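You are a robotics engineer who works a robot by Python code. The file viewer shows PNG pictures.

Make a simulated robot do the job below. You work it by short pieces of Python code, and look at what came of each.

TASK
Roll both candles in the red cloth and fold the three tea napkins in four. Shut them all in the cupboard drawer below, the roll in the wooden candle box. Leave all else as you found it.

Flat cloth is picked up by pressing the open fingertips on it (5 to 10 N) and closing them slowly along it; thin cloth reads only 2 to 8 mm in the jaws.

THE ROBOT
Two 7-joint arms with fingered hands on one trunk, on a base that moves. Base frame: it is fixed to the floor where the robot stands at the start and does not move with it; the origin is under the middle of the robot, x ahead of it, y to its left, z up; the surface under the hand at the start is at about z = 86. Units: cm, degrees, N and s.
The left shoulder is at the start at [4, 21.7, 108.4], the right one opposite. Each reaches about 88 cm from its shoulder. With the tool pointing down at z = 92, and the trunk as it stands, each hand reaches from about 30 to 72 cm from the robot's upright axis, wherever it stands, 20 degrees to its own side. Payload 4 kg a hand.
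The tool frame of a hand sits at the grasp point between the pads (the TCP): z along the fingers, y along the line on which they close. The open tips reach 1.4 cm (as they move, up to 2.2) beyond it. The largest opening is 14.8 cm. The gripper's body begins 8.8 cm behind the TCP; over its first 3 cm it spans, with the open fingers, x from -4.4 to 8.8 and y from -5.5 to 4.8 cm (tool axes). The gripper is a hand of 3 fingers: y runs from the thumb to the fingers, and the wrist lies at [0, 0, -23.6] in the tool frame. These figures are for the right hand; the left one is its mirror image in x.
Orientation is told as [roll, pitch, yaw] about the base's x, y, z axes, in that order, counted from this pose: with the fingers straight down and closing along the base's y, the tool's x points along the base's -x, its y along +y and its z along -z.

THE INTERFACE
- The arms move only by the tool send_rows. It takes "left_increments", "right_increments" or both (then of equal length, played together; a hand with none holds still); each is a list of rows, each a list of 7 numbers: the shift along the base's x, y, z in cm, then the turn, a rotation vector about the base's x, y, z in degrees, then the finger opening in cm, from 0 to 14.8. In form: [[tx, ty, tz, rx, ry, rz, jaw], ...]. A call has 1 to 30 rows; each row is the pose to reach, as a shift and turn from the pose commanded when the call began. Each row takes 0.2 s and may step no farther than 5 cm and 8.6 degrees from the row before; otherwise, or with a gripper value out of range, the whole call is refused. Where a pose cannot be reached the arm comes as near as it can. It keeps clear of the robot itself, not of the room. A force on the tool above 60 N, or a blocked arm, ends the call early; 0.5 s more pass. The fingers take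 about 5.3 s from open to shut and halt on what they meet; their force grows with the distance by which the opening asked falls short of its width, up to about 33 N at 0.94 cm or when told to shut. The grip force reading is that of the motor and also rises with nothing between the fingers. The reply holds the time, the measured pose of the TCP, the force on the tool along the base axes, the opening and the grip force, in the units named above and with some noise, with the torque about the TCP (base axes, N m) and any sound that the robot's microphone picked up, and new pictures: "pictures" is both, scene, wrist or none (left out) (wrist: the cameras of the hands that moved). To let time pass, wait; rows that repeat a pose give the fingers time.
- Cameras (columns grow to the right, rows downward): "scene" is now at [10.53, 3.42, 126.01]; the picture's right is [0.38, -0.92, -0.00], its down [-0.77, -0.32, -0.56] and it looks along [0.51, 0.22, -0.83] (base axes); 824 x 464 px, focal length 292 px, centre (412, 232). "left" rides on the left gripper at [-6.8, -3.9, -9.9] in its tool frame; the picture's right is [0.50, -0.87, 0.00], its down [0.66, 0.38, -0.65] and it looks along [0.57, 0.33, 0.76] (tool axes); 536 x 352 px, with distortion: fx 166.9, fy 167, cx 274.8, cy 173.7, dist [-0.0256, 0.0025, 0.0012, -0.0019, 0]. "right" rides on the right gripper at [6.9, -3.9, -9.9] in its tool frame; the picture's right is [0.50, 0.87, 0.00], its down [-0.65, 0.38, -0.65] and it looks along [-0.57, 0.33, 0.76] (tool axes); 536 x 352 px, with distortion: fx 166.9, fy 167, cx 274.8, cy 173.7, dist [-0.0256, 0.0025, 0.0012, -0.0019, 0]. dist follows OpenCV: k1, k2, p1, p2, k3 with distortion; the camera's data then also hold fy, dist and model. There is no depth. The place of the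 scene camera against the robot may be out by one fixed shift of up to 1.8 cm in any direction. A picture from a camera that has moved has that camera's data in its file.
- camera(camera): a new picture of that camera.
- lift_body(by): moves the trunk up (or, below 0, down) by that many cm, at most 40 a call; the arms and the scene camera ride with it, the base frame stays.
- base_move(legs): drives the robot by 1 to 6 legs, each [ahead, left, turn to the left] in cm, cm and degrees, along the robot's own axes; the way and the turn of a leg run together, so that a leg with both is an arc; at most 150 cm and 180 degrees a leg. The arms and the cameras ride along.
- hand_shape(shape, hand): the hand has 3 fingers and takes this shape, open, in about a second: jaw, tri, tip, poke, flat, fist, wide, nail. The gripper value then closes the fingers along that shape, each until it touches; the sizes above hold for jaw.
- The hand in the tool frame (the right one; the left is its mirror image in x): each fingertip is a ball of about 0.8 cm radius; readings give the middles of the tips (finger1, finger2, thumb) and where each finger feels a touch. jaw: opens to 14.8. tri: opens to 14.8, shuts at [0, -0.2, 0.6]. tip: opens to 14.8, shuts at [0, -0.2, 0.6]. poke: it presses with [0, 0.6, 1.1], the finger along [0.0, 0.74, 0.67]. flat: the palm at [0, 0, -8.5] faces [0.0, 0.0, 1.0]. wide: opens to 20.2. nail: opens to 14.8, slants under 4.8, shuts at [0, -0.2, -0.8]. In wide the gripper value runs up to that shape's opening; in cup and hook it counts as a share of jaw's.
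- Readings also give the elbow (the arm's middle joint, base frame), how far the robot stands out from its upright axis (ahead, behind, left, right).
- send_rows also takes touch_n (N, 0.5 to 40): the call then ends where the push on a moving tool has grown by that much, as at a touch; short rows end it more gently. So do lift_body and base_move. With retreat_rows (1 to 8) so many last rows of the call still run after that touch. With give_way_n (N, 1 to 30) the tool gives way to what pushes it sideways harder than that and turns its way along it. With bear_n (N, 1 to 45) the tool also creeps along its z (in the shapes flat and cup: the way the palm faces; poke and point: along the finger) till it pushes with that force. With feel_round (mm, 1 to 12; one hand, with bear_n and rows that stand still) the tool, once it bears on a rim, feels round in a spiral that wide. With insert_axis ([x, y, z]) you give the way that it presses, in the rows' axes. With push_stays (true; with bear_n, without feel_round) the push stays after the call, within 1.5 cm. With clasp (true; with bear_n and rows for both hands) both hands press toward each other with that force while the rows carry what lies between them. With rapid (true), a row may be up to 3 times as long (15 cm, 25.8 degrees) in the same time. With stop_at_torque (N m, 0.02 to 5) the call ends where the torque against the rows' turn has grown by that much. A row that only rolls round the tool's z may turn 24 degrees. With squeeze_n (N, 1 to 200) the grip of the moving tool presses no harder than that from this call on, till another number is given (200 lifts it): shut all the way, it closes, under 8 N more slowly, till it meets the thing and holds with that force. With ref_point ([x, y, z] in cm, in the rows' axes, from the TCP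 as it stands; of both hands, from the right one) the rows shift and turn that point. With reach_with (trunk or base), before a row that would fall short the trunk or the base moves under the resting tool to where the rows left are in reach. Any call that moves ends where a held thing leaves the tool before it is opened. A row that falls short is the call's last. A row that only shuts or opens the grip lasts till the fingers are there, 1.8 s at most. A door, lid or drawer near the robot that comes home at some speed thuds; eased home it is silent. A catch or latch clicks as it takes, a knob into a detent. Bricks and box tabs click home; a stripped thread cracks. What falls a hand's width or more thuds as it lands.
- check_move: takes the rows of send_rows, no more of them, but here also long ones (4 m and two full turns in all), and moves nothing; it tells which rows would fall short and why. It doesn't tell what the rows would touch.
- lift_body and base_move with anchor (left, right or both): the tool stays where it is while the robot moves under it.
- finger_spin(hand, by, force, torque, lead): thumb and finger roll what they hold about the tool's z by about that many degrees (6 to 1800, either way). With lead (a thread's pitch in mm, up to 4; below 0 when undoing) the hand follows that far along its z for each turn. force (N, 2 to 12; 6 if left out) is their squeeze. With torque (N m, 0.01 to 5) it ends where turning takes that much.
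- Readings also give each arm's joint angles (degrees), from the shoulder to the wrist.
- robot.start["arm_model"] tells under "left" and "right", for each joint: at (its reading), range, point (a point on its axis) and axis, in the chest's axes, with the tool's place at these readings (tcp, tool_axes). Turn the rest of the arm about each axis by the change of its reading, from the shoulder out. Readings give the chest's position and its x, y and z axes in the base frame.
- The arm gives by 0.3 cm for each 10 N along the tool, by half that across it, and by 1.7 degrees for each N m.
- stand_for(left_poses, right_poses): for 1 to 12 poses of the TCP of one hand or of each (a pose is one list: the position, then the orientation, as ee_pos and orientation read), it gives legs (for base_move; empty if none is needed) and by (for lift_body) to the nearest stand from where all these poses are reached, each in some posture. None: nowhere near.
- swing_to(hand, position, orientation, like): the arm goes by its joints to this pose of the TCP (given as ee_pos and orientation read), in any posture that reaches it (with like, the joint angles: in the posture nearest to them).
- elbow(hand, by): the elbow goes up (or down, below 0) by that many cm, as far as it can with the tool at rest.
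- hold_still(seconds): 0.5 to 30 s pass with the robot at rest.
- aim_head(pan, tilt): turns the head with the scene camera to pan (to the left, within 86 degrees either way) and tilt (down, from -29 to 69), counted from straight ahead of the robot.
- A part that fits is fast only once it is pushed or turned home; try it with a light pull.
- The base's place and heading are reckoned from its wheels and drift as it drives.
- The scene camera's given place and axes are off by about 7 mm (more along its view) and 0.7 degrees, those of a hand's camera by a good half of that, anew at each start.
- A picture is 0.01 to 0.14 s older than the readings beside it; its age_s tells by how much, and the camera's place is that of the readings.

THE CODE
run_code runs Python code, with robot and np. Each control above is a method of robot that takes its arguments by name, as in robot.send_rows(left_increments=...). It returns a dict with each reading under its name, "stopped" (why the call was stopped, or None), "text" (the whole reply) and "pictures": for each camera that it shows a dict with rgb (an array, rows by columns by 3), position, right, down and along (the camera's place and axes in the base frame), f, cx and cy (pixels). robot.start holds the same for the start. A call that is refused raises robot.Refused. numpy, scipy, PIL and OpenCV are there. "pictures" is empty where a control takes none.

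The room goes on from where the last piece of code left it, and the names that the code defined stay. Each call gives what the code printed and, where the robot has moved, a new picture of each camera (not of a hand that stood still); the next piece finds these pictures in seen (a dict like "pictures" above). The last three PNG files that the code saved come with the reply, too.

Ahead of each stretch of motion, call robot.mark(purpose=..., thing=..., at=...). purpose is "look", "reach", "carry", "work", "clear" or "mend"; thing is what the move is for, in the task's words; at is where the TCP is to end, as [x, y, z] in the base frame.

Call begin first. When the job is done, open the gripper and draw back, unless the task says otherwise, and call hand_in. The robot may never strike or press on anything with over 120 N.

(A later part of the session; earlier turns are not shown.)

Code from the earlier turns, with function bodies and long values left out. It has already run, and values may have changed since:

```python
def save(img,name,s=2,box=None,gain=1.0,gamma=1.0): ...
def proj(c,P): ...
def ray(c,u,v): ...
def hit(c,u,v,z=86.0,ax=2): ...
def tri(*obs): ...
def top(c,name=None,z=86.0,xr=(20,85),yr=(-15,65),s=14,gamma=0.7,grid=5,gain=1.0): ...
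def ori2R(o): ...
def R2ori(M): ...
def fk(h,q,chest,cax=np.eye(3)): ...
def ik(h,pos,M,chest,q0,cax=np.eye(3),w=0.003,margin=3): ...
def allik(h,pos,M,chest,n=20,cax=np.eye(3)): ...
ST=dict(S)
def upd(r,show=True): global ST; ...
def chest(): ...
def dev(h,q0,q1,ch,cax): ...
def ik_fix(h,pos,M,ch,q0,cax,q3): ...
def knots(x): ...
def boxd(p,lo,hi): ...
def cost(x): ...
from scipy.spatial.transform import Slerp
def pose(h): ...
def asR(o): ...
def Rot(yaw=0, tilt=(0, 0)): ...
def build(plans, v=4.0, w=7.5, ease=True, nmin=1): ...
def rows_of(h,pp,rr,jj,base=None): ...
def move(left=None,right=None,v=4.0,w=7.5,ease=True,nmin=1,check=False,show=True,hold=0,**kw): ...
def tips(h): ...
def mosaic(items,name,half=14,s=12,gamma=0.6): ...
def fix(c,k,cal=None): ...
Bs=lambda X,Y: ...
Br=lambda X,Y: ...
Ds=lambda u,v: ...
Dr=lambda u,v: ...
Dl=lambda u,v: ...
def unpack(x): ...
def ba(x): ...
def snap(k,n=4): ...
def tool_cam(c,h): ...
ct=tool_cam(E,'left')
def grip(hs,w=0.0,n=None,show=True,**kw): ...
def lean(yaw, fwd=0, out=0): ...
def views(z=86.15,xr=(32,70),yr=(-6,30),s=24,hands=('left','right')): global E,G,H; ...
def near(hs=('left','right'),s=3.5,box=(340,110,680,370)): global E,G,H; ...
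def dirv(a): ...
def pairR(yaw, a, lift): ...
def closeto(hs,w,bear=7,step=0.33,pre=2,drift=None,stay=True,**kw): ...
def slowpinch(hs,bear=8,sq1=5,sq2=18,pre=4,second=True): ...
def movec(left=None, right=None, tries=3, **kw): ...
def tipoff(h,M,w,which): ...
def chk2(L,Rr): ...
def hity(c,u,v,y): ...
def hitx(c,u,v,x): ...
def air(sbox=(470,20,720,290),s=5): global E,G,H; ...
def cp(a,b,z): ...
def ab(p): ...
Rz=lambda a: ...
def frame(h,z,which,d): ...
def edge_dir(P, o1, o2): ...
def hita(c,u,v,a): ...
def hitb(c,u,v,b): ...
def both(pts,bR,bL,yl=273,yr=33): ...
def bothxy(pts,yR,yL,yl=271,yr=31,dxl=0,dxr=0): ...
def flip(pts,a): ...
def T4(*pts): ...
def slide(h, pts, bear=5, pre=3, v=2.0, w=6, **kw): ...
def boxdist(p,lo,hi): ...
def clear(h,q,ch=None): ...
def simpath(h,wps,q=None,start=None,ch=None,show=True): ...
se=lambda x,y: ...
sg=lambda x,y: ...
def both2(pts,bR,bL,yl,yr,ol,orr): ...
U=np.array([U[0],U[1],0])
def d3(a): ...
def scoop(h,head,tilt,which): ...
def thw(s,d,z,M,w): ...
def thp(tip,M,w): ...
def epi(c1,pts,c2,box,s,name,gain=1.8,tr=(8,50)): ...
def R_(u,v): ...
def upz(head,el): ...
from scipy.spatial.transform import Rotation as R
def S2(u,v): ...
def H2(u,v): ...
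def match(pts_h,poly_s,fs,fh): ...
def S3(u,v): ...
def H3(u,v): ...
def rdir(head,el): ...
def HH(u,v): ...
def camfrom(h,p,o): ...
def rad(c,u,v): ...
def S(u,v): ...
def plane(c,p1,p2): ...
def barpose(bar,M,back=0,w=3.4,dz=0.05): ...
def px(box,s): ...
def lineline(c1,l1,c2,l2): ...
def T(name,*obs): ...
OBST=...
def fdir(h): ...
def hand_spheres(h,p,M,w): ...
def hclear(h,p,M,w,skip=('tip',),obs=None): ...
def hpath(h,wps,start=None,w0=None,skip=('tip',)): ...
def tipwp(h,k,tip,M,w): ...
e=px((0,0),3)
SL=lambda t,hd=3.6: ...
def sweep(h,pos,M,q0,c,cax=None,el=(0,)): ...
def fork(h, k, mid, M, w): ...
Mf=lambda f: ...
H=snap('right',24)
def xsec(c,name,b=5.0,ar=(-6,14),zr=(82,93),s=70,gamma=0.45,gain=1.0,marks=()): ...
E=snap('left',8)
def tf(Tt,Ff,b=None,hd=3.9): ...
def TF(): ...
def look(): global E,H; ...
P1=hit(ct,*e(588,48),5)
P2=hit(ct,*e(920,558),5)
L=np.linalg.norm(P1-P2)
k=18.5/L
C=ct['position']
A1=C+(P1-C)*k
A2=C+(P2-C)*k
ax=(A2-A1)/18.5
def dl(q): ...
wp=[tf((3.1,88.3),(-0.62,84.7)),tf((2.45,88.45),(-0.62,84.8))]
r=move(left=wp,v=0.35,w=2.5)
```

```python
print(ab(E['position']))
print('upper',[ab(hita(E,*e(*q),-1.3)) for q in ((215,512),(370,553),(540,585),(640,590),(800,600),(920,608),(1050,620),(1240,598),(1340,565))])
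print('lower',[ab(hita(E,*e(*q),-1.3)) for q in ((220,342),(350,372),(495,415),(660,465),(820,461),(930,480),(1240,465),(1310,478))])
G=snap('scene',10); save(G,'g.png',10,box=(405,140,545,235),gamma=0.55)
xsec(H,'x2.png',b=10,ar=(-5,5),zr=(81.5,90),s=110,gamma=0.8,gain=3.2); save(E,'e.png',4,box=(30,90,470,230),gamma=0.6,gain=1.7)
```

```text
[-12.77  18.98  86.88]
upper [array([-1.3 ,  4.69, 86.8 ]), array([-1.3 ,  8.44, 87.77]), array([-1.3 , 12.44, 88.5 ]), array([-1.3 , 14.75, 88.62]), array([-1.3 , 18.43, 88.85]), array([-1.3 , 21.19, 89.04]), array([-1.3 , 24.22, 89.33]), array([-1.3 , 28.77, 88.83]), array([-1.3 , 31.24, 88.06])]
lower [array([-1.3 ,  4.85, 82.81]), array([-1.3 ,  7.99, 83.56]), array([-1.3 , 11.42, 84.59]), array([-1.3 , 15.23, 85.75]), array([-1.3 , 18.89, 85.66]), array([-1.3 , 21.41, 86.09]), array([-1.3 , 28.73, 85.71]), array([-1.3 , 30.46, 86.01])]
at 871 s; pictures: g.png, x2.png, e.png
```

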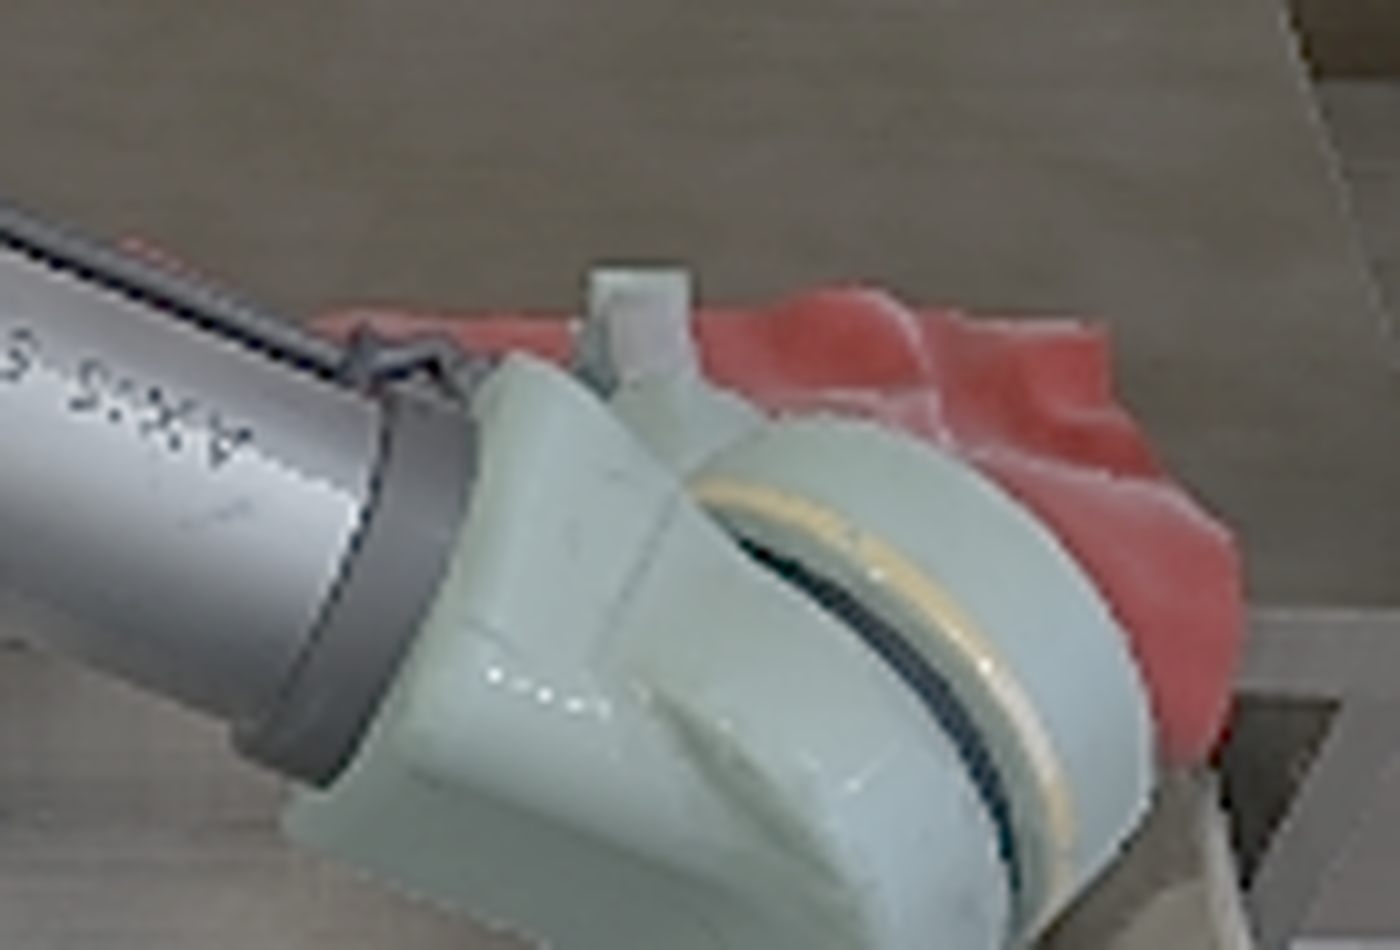

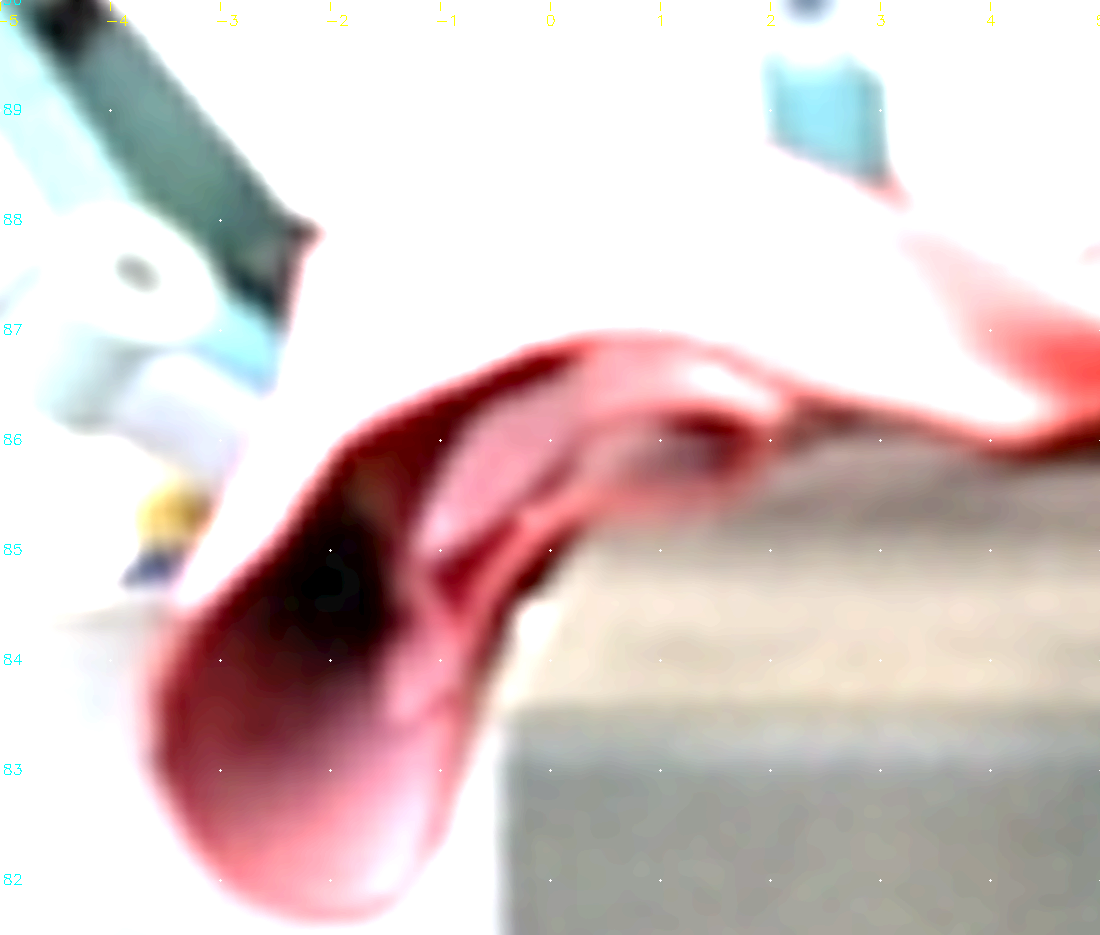

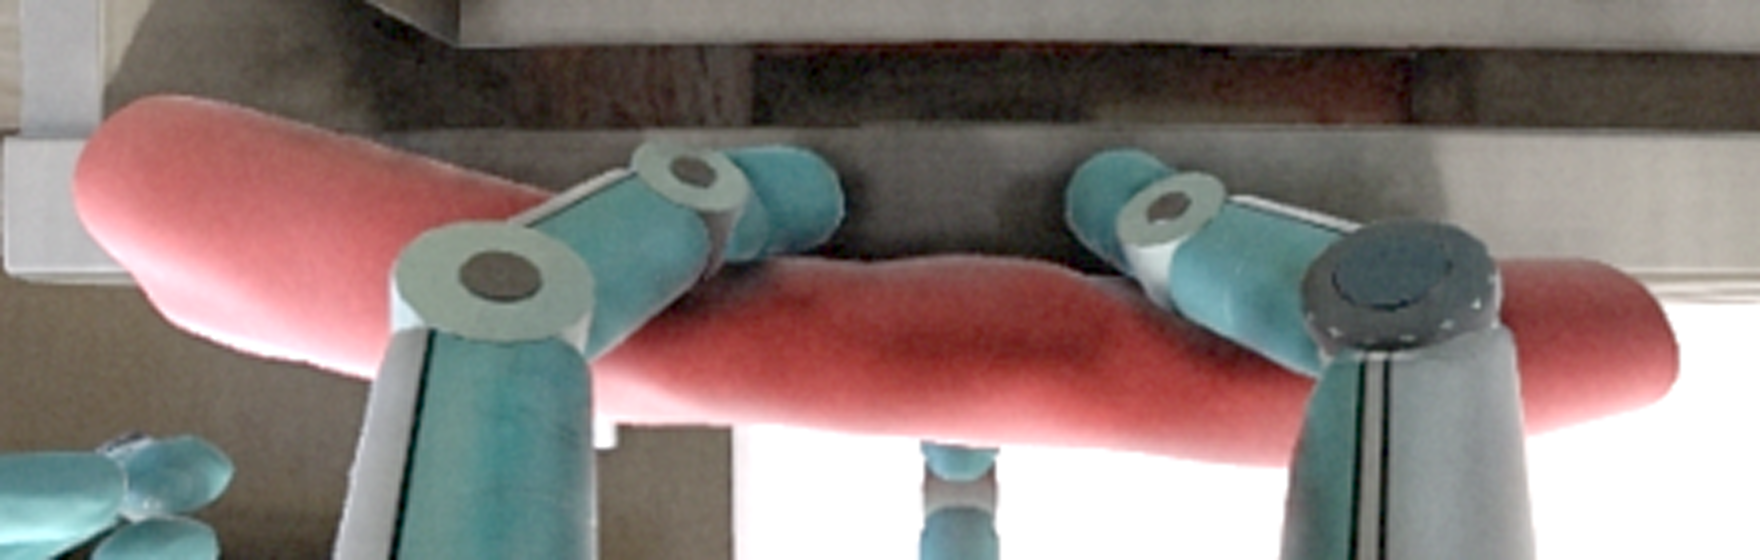

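```python
wp=[tf((2.15,88.45),(-0.66,85.0)),tf((1.95,88.4),(-0.68,85.3))]
print([round(x[2],2) for x in wp])
r=move(left=wp,v=0.3,w=2.5,squeeze_n=14)
ST['left_touch']=r.get('left_touch'); TF(); print(ST['left_fingertips'])
r=grip('left',0,squeeze_n=14)
ST['left_touch']=r.get('left_touch'); TF(); look(); save(E,'e.png',4,box=(30,90,470,230),gamma=0.6,gain=1.7); print(ST['left_fingertips'])
```

```text
[np.float64(4.33), np.float64(3.82)]
t=872.3 stop=None
  l p=[33.28, 11.14, 86.64] o=[31.1, 41.1, -134.2] F=[-1.0, 1.1, 0.5] w=3.41 g=0.9 q=[86, 0, -109, 98, 65, -102, 82]
  r p=[37.12, -8.2, 91.43] o=[44.6, -51.9, 41.4] F=[-2.2, 1.3, -1.8] w=0.5 g=0.1 q=[71, 42, -72, 40, -72, 107, -12]
   ["left joints allow a turn about the tool's z of: [270.0, -150.0]", 'stops so far: 1']
T [ 1.66 18.46 88.16] F [-0.61 16.45 85.29] [-0.74 20.56 85.38] w 3.41 g 0.9 touch [[-1.71, 1.37, 1.4], None, [0.49, -2.46, 1.46]]
[[-2.11, 1.12, 0.62], [2.06, 1.26, 0.51], [-0.02, -2.43, 0.47]]
t=873.6 stop=None
  l p=[33.11, 11.19, 86.59] o=[30.9, 41.0, -134.2] F=[-3.9, 3.0, -1.0] w=2.28 g=13.8 q=[86, 0, -109, 98, 65, -102, 82]
  r p=[37.09, -8.19, 91.45] o=[44.6, -51.9, 41.4] F=[-2.1, 1.1, -1.7] w=0.5 g=0.0 q=[71, 42, -72, 40, -72, 107, -12]
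   ['left_touch: [-, -, [0.6, -1.18, 1.14]]']
T [ 0.4  18.65 87.26] F [-0.8  17.95 86.07] [-0.63 19.55 86.11] w 2.28 g 13.8 touch [None, None, [0.6, -1.18, 1.14]]
[[-0.83, 0.19, 0.07], [0.97, 0.46, 0.22], [0.1, -1.11, 0.18]]
at 874 s; pictures: scene, left, x1.png, e.png
```

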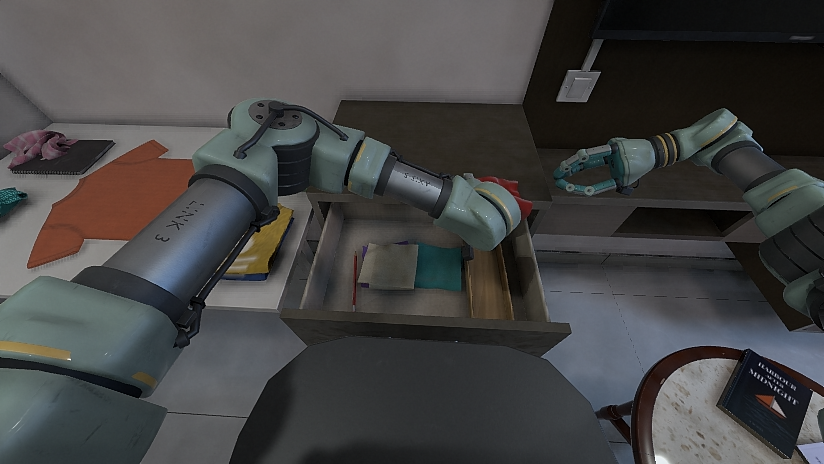

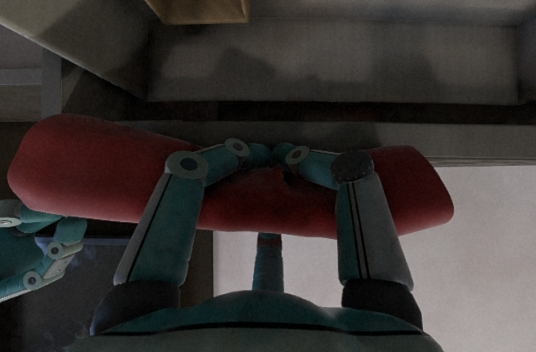

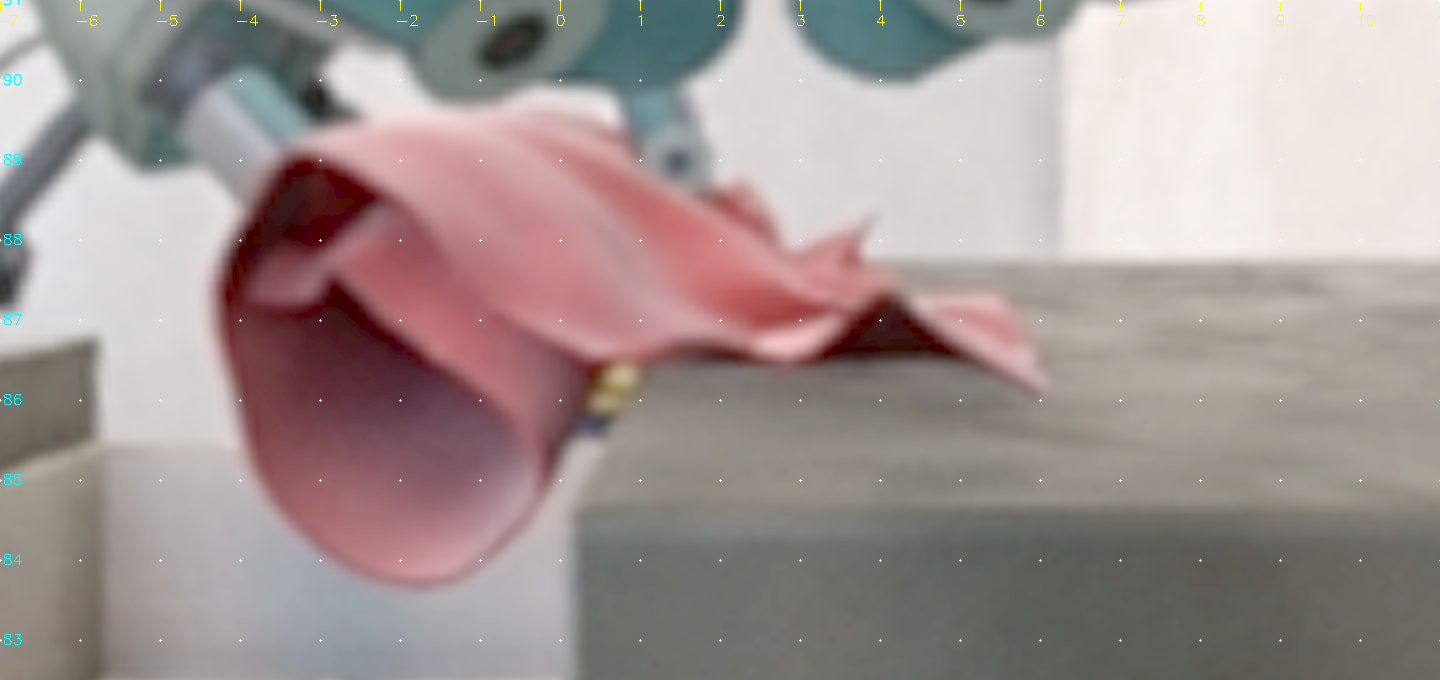

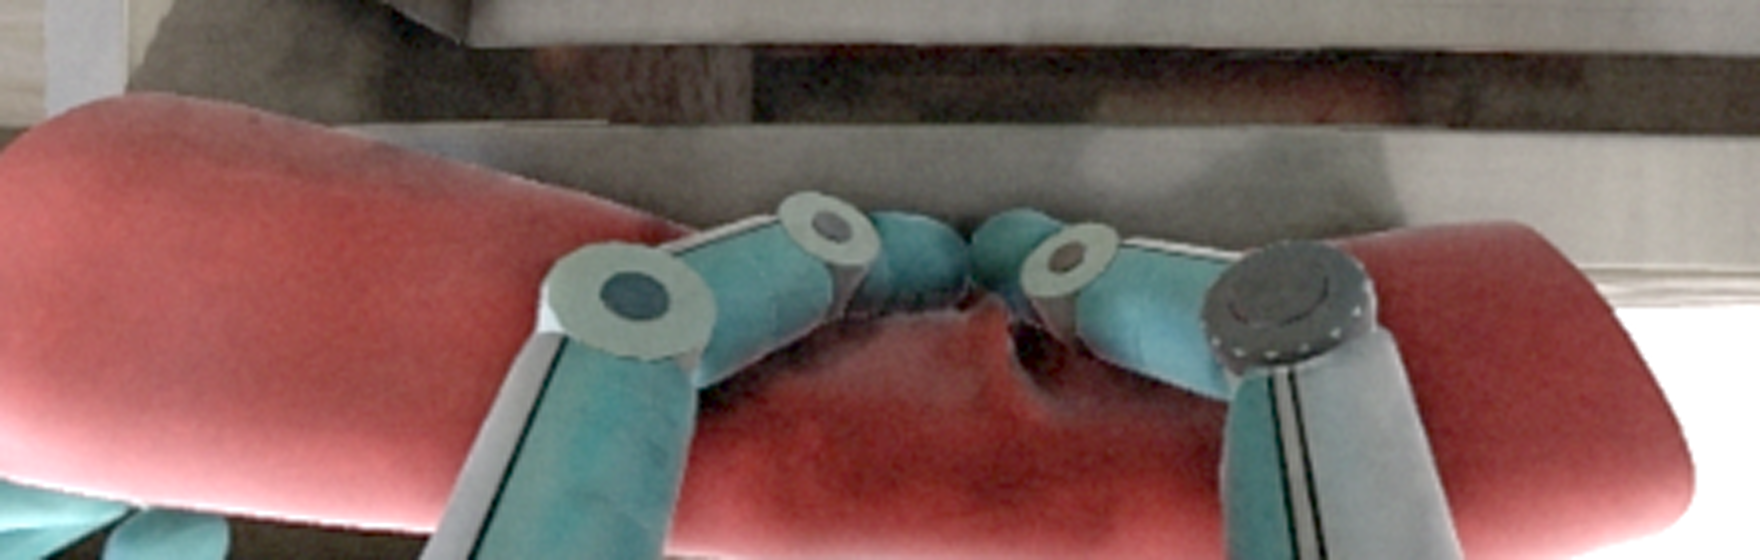

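```python
p,M=pose('left'); Mg=M.copy(); print(ab(p))
robot.mark(purpose='carry',thing='roll of candles in the red cloth',at=[float(x) for x in cp(-10,11.3,72)])
r=move(left=[(p-0.7*U+[0,0,0.6],M,0),(p-3*U+[0,0,1.0],M,0)],v=0.6)
ST['left_touch']=r.get('left_touch'); TF(); print(ST['left_fingertips'],ST['left_wrist_torque'])
H=snap('right',12); E=snap('left',8); G=snap('scene',8)
xsec(H,'x1.png',b=4.7,ar=(-11,7),zr=(81,93),s=75,gamma=0.55,gain=1.3); save(E,'e.png',3,gamma=0.6,gain=1.3); save(G,'g.png',8,box=(390,140,560,260),gamma=0.55)
```

```text
[-0.46 18.54 86.59]
t=875.9 stop=None
  l p=[30.3, 11.01, 87.64] o=[31.2, 41.1, -134.2] F=[0.2, 1.5, -0.4] w=1.15 g=14.0 q=[87, 0, -109, 104, 69, -108, 89]
  r p=[37.13, -8.2, 91.42] o=[44.6, -51.9, 41.4] F=[-2.5, 1.3, -1.4] w=0.5 g=0.1 q=[71, 42, -72, 40, -72, 107, -12]
   ["left joints allow a turn about the tool's z of: [250.0, -140.0]", 'stops so far: 1']
T [-2.16 18.59 88.27] F [-3.33 17.76 86.91] [-3.19 19.35 86.91] w 1.15 g 14.0 touch None
[[-0.9, 0.35, 0.42], [1.07, 0.55, 0.45], [-0.01, -0.97, 0.53]] [-0.08, 0.09, -0.19]
at 876 s; pictures: scene, left, x1.png, e.png, g.png
```

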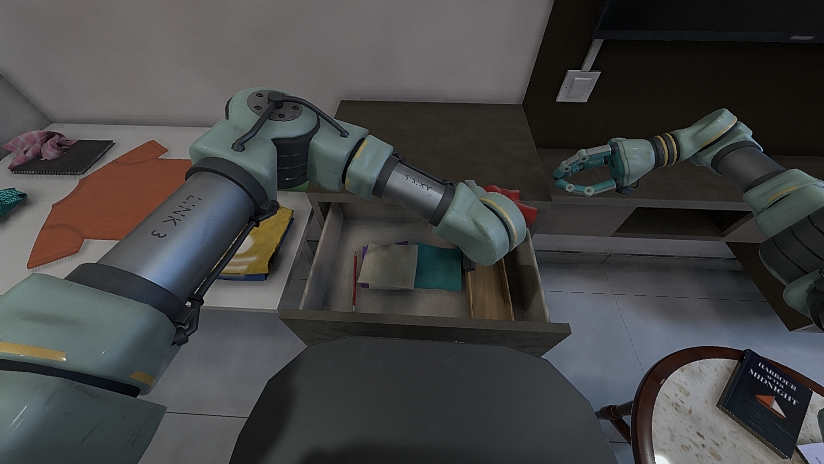

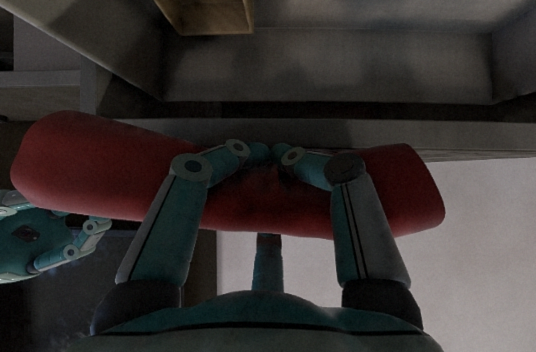

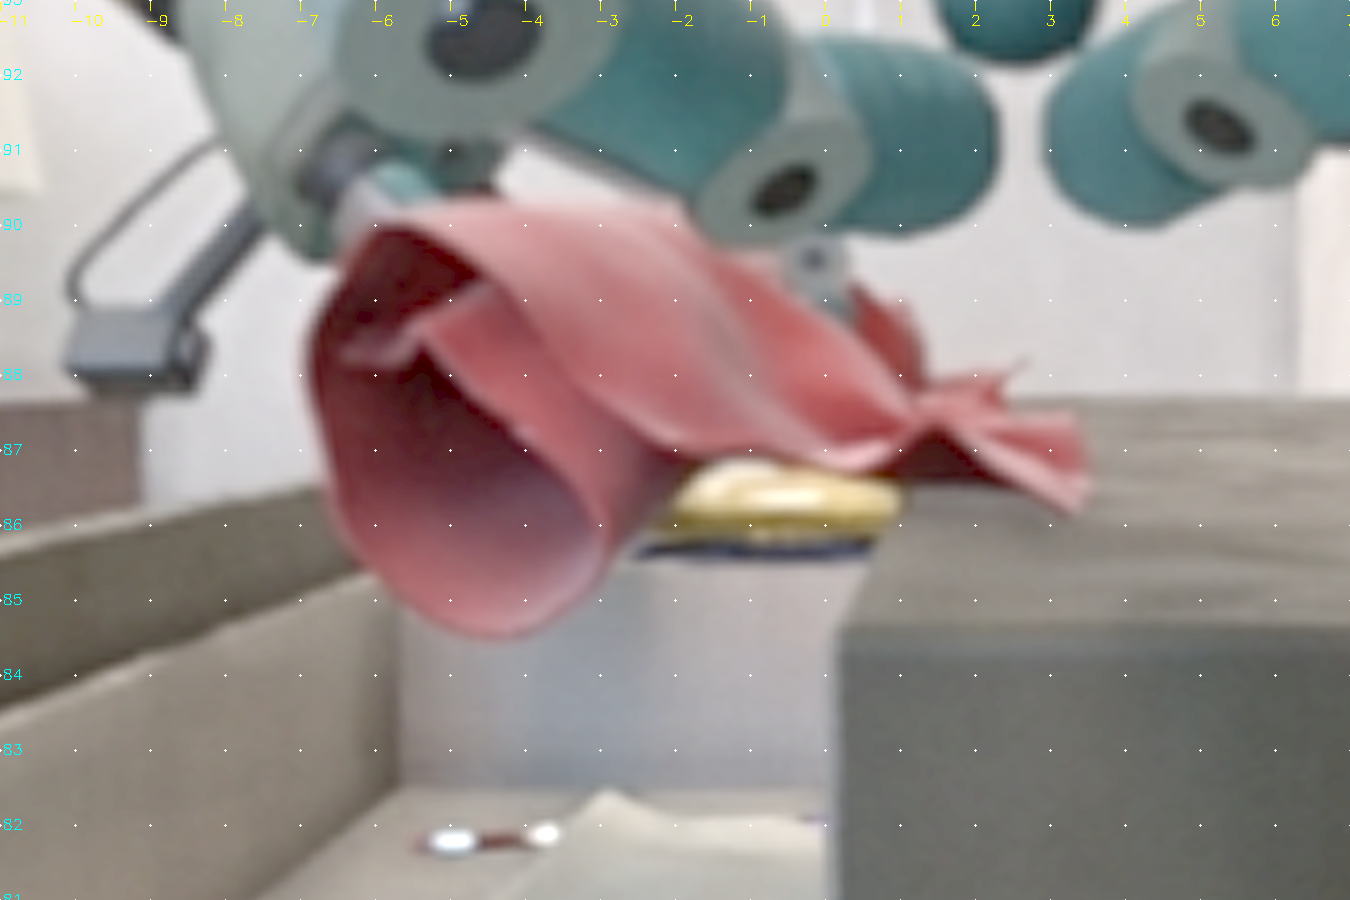

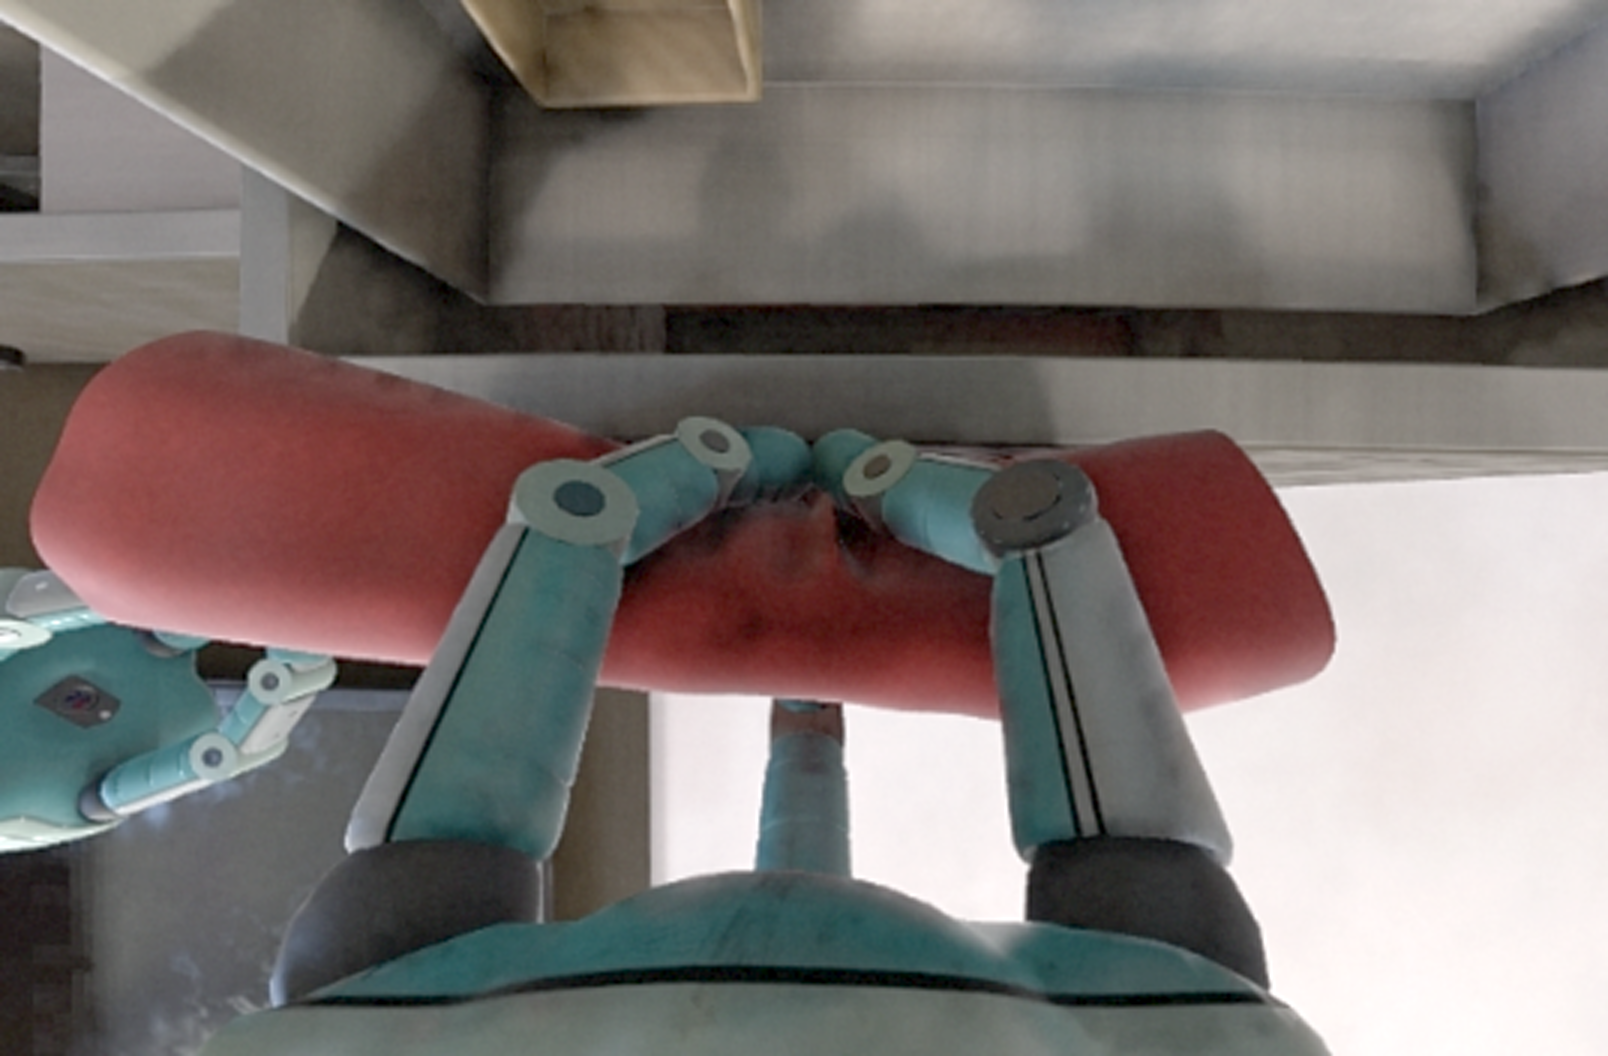

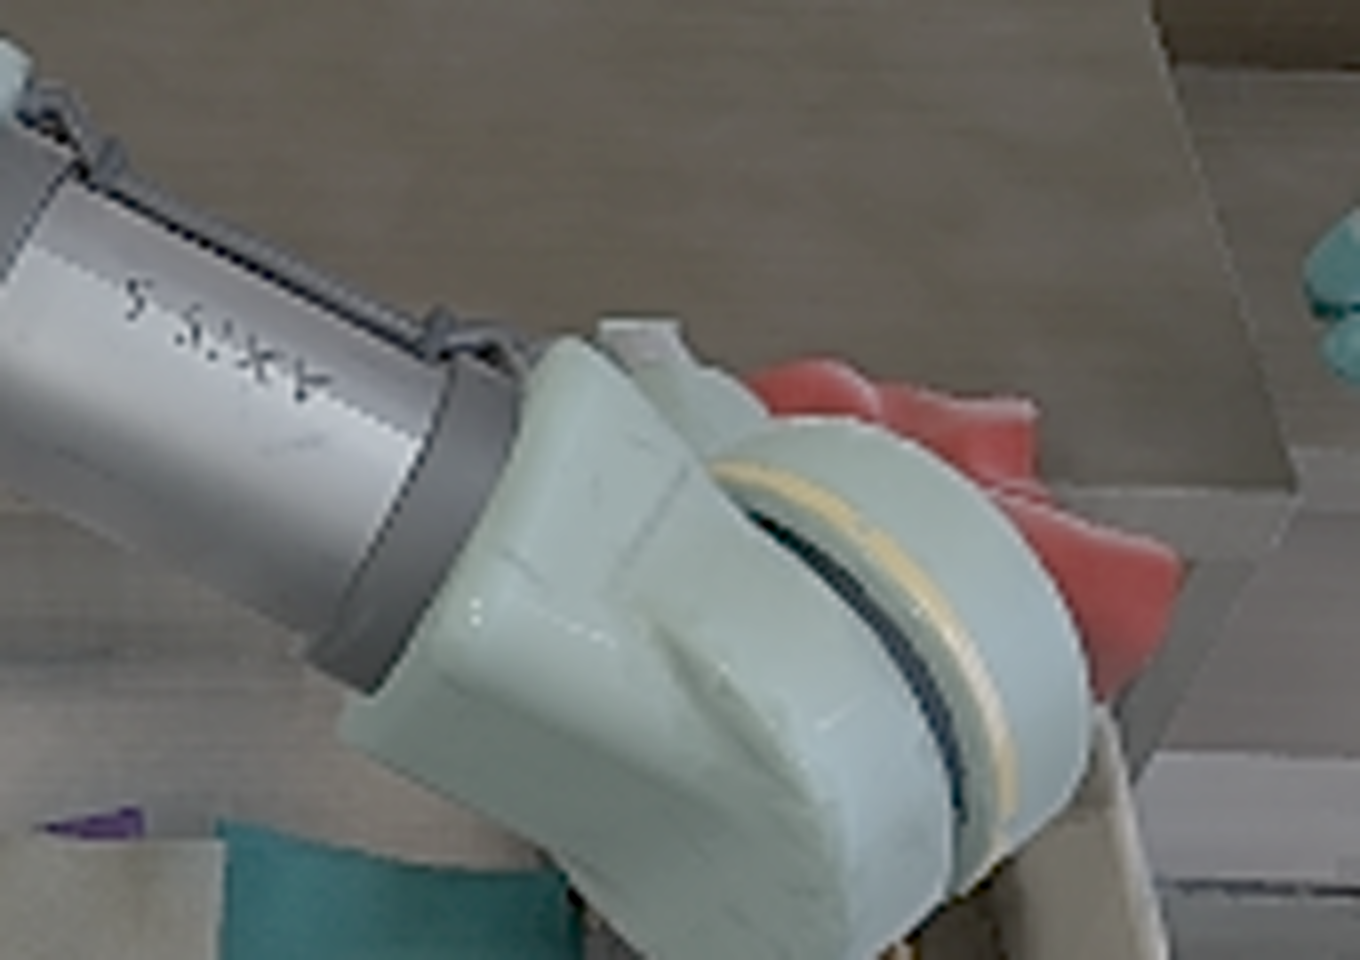

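```python
p,M=pose('left')
RP=[(M.T@(cp(-5.6,b,89.6)-p),2.3) for b in np.linspace(6.8,27.2,9)]+[(M.T@(cp(-4.6,5.2,86.6)-p),2.1),(M.T@(cp(-5.5,5.2,89)-p),1.2),(M.T@(cp(-5,28.8,88.5)-p),1.6)]
Mr=lambda psi,t: Rz(psi)@lean(213.9,t,0)
def rpath(wps,start=None):
    p0,M0=pose('left') if start is None else start
    for p1,M1,_ in wps:
        sl=Slerp([0,1],R.from_matrix([M0,M1])); best=(99,)
        for s in np.linspace(0.1,1,8):
            pp=p0+(p1-p0)*s; Mm=sl(s).as_matrix()
            for j,(c_,rr) in enumerate(RP):
                for i,o in enumerate(OBST): best=min(best,(round(boxdist(pp+Mm@c_,*o)-rr,1),j,i))
        print('   roll',ab(p1),best,'ends',ab(p1+M1@RP[0][0]),ab(p1+M1@RP[8][0])); p0,M0=p1,M1
wp=[(cp(-8,18.5,87.6),Mr(-3,49),0),(cp(-9.5,18.5,85),Mr(-24,47),0),(cp(-10,18.3,80.5),Mr(-46,45),0),(cp(-9.6,17.8,78),Mr(-66,42),0),(cp(-8.6,16.5,77.3),Mr(-88.7,38),0)]
simpath('left',wp); hpath('left',wp); rpath(wp); rc=move(left=wp,check=True)
```

```text
l [25.6 10.7 87.6] q [  88.   -0. -111.  113.   72. -114.   97.] err 0.00 elb [ 15.  36. 113.] wr [  8.  11. 103.] clear 17.0
l [24.1 10.6 85. ] q [  87.    9. -115.  119.   52.  -90.   73.] err 0.00 elb [ 14.  42. 112.] wr [  8.  17. 101.] clear 14.9
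l [23.6 10.4 80.5] q [  87.   15. -123.  115.   33.  -57.   47.] err 0.00 elb [ 13.  46. 111.] wr [11. 22. 97.] clear 12.1
l [24.   9.9 78. ] q [  92.   12. -132.  103.   25.  -24.   28.] err 0.00 elb [ 14.  45. 114.] wr [17. 24. 96.] clear 12.4
l [25.1  8.7 77.3] q [  98.    2. -144.   86.    9.   13.   19.] err 0.00 elb [ 15.  39. 117.] wr [24. 23. 96.] clear 10.6
   hand [-8.  18.5 87.6] (np.float64(4.6), 'cam', 2)
   hand [-9.5 18.5 85. ] (np.float64(2.6), 'cam', 2)
   hand [-10.   18.3  80.5] (np.float64(2.1), 'cam', 2)
   hand [-9.6 17.8 78. ] (np.float64(3.6), 'cam', 2)
   hand [-8.6 16.5 77.3] (np.float64(4.1), 'body', 0)
   roll [-8.  18.5 87.6] (np.float64(3.4), 9, 0) ends [-10.9    6.91  89.59] [-9.85 27.29 89.6 ]
   roll [-9.5 18.5 85. ] (np.float64(4.5), 9, 3) ends [-16.29   8.69  87.07] [-8.01 27.34 87.07]
   roll [-10.   18.3  80.5] (np.float64(2.3), 9, 2) ends [-19.92  11.7   82.65] [-5.26 25.88 82.65]
   roll [-9.6 17.8 78. ] (np.float64(0.5), 9, 2) ends [-21.14  14.88  80.26] [-2.51 23.2  80.26]
   roll [-8.6 16.5 77.3] (np.float64(0.4), 9, 2) ends [-20.36  18.1   79.69] [3.000e-02 1.858e+01 7.970e+01]
15 rows: every row is in reach
left fingertips at the last pose, as now bent (base frame): [[24.4, 8.8, 76.8], [25.2, 7.5, 77.7], [25.8, 8.8, 76.7]]
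at 876 s; pictures: scene
```

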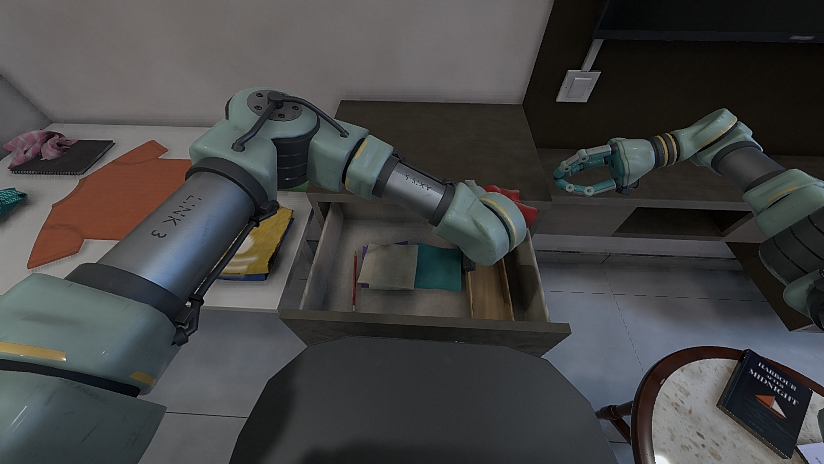

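```python
def mk(ts): return [(cp(-7.5,18.5,87.4),Mr(-3,ts[0]),0),(cp(-9.2,18.5,85),Mr(-24,ts[1]),0),(cp(-9.5,18.3,80.5),Mr(-46,ts[2]),0),(cp(-9.0,17.8,77.8),Mr(-66,ts[3]),0),(cp(-8.2,16.5,77.0),Mr(-88.7,ts[4]),0)]
wp=mk((49,45,40,35,31)); simpath('left',wp); hpath('left',wp); rpath(wp)
q=np.array(ST['left_joint angles'],float); q[2]=-90; q[0]=72; c,cax=chest(); p,M=pose('left'); q,er=ik('left',p,M,c,q,np.array(cax)); print(q.round(),er,fk('left',q,c,np.array(cax))[2][3].round(),ST['left_elbow'])
wp=mk((49,47,44,40,36)); simpath('left',wp,q=q)
```

```text
l [26.1 10.8 87.4] q [  88.   -0. -111.  112.   71. -113.   95.] err 0.00 elb [ 15.  36. 112.] wr [  8.  11. 103.] clear 16.9
l [24.4 10.7 85. ] q [  87.    9. -114.  118.   54.  -89.   69.] err 0.00 elb [ 14.  42. 112.] wr [  9.  17. 102.] clear 15.5
l [24.1 10.4 80.5] q [  88.   14. -120.  112.   44.  -55.   38.] err 0.00 elb [ 14.  45. 112.] wr [13. 21. 99.] clear 13.7
l [24.6 10.  77.8] q [  96.    7. -135.  100.   47.  -22.   11.] err 0.00 elb [ 14.  42. 117.] wr [18. 22. 97.] clear 14.1
l [25.5  8.7 77. ] q [  85.   10. -117.   84.  112.  -37.  -74.] err 0.01 elb [ 14.  43. 111.] wr [25. 21. 97.] clear 10.8
   hand [-7.5 18.5 87.4] (np.float64(4.7), 'cam', 2)
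   hand [-9.2 18.5 85. ] (np.float64(3.2), 'cam', 2)
   hand [-9.5 18.3 80.5] (np.float64(3.0), 'cam', 2)
   hand [-9.  17.8 77.8] (np.float64(4.3), 'cam', 2)
   hand [-8.2 16.5 77. ] (np.float64(3.7), 'body', 0)
   roll [-7.5 18.5 87.4] (np.float64(3.3), 9, 0) ends [-10.4    6.91  89.39] [-9.35 27.29 89.4 ]
   roll [-9.2 18.5 85. ] (np.float64(4.6), 9, 3) ends [-15.93   8.66  87.15] [-7.65 27.31 87.15]
   roll [-9.5 18.3 80.5] (np.float64(2.1), 11, 0) ends [-19.29  11.56  82.83] [-4.62 25.74 82.83]
   roll [-9.  17.8 77.8] (np.float64(1.0), 8, 0) ends [-20.42  14.62  80.29] [-1.79 22.93 80.29]
   roll [-8.2 16.5 77. ] (np.float64(0.7), 8, 0) ends [-19.96  17.79  79.6 ] [ 0.44 18.27 79.61]
[  77.    3.  -98.  104.   66. -118.   82.] 0.00016258828740734095 [ 14.  38. 106.] [14.6, 36.4, 112.4]
l [26.1 10.8 87.4] q [  77.    3. -100.  112.   70. -124.   89.] err 0.00 elb [ 14.  38. 106.] wr [  8.  11. 103.] clear 16.9
l [24.4 10.7 85. ] q [  77.   12. -104.  119.   52.  -97.   63.] err 0.00 elb [ 13.  44. 106.] wr [  8.  17. 101.] clear 15.0
l [24.1 10.4 80.5] q [  79.   19. -111.  113.   41.  -61.   32.] err 0.00 elb [ 12.  48. 107.] wr [12. 22. 97.] clear 12.7
l [24.6 10.  77.8] q [  88.   15. -125.  101.   46.  -27.    4.] err 0.00 elb [ 13.  46. 112.] wr [18. 23. 96.] clear 13.0
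l [25.5  8.7 77. ] q [  98.    1. -144.   85.   -2.   14.   30.] err 0.02 elb [ 15.  38. 117.] wr [24. 23. 96.] clear 10.3
at 876 s; pictures: none, as the robot has not moved
```

```python
wpa=mk((49,46,42,37,32))
r=move(left=wpa[:3],v=1.0,w=3.2)
ST['left_touch']=r.get('left_touch'); TF(); print(ST['left_fingertips'],ST['left_wrist_torque'])
H=snap('right',8); E=snap('left',8); G=snap('scene',8)
save(np.ascontiguousarray(H['rgb'][0:200,220:500][::-1,::-1]),'h.png',5,gamma=0.55); save(E,'e.png',3,gamma=0.6,gain=1.2); save(G,'g.png',7,box=(380,160,580,340),gamma=0.55)
```

```text
t=880.8 stop=None
  l p=[24.11, 10.46, 80.58] o=[25.0, 35.0, 176.3] F=[0.4, 0.8, 1.2] w=1.06 g=14.1 q=[86, 15, -118, 113, 41, -58, 40]
  r p=[37.12, -8.19, 91.43] o=[44.6, -51.9, 41.4] F=[-2.8, 1.2, -1.2] w=0.5 g=0.0 q=[71, 42, -72, 40, -72, 107, -12]
   ["left joints allow a turn about the tool's z of: [250.0, -190.0]", 'stops so far: 1']
T [-8.59 17.66 81.04] F [-10.    18.    80.03] [-8.99 18.83 80.  ] w 1.06 g 14.1 touch None
[[-0.7, 0.27, 0.32], [1.06, 0.42, 0.39], [0.01, -0.82, 0.41]] [0.16, 0.3, -0.06]
at 887 s; pictures: scene, left, h.png, e.png, g.png
```

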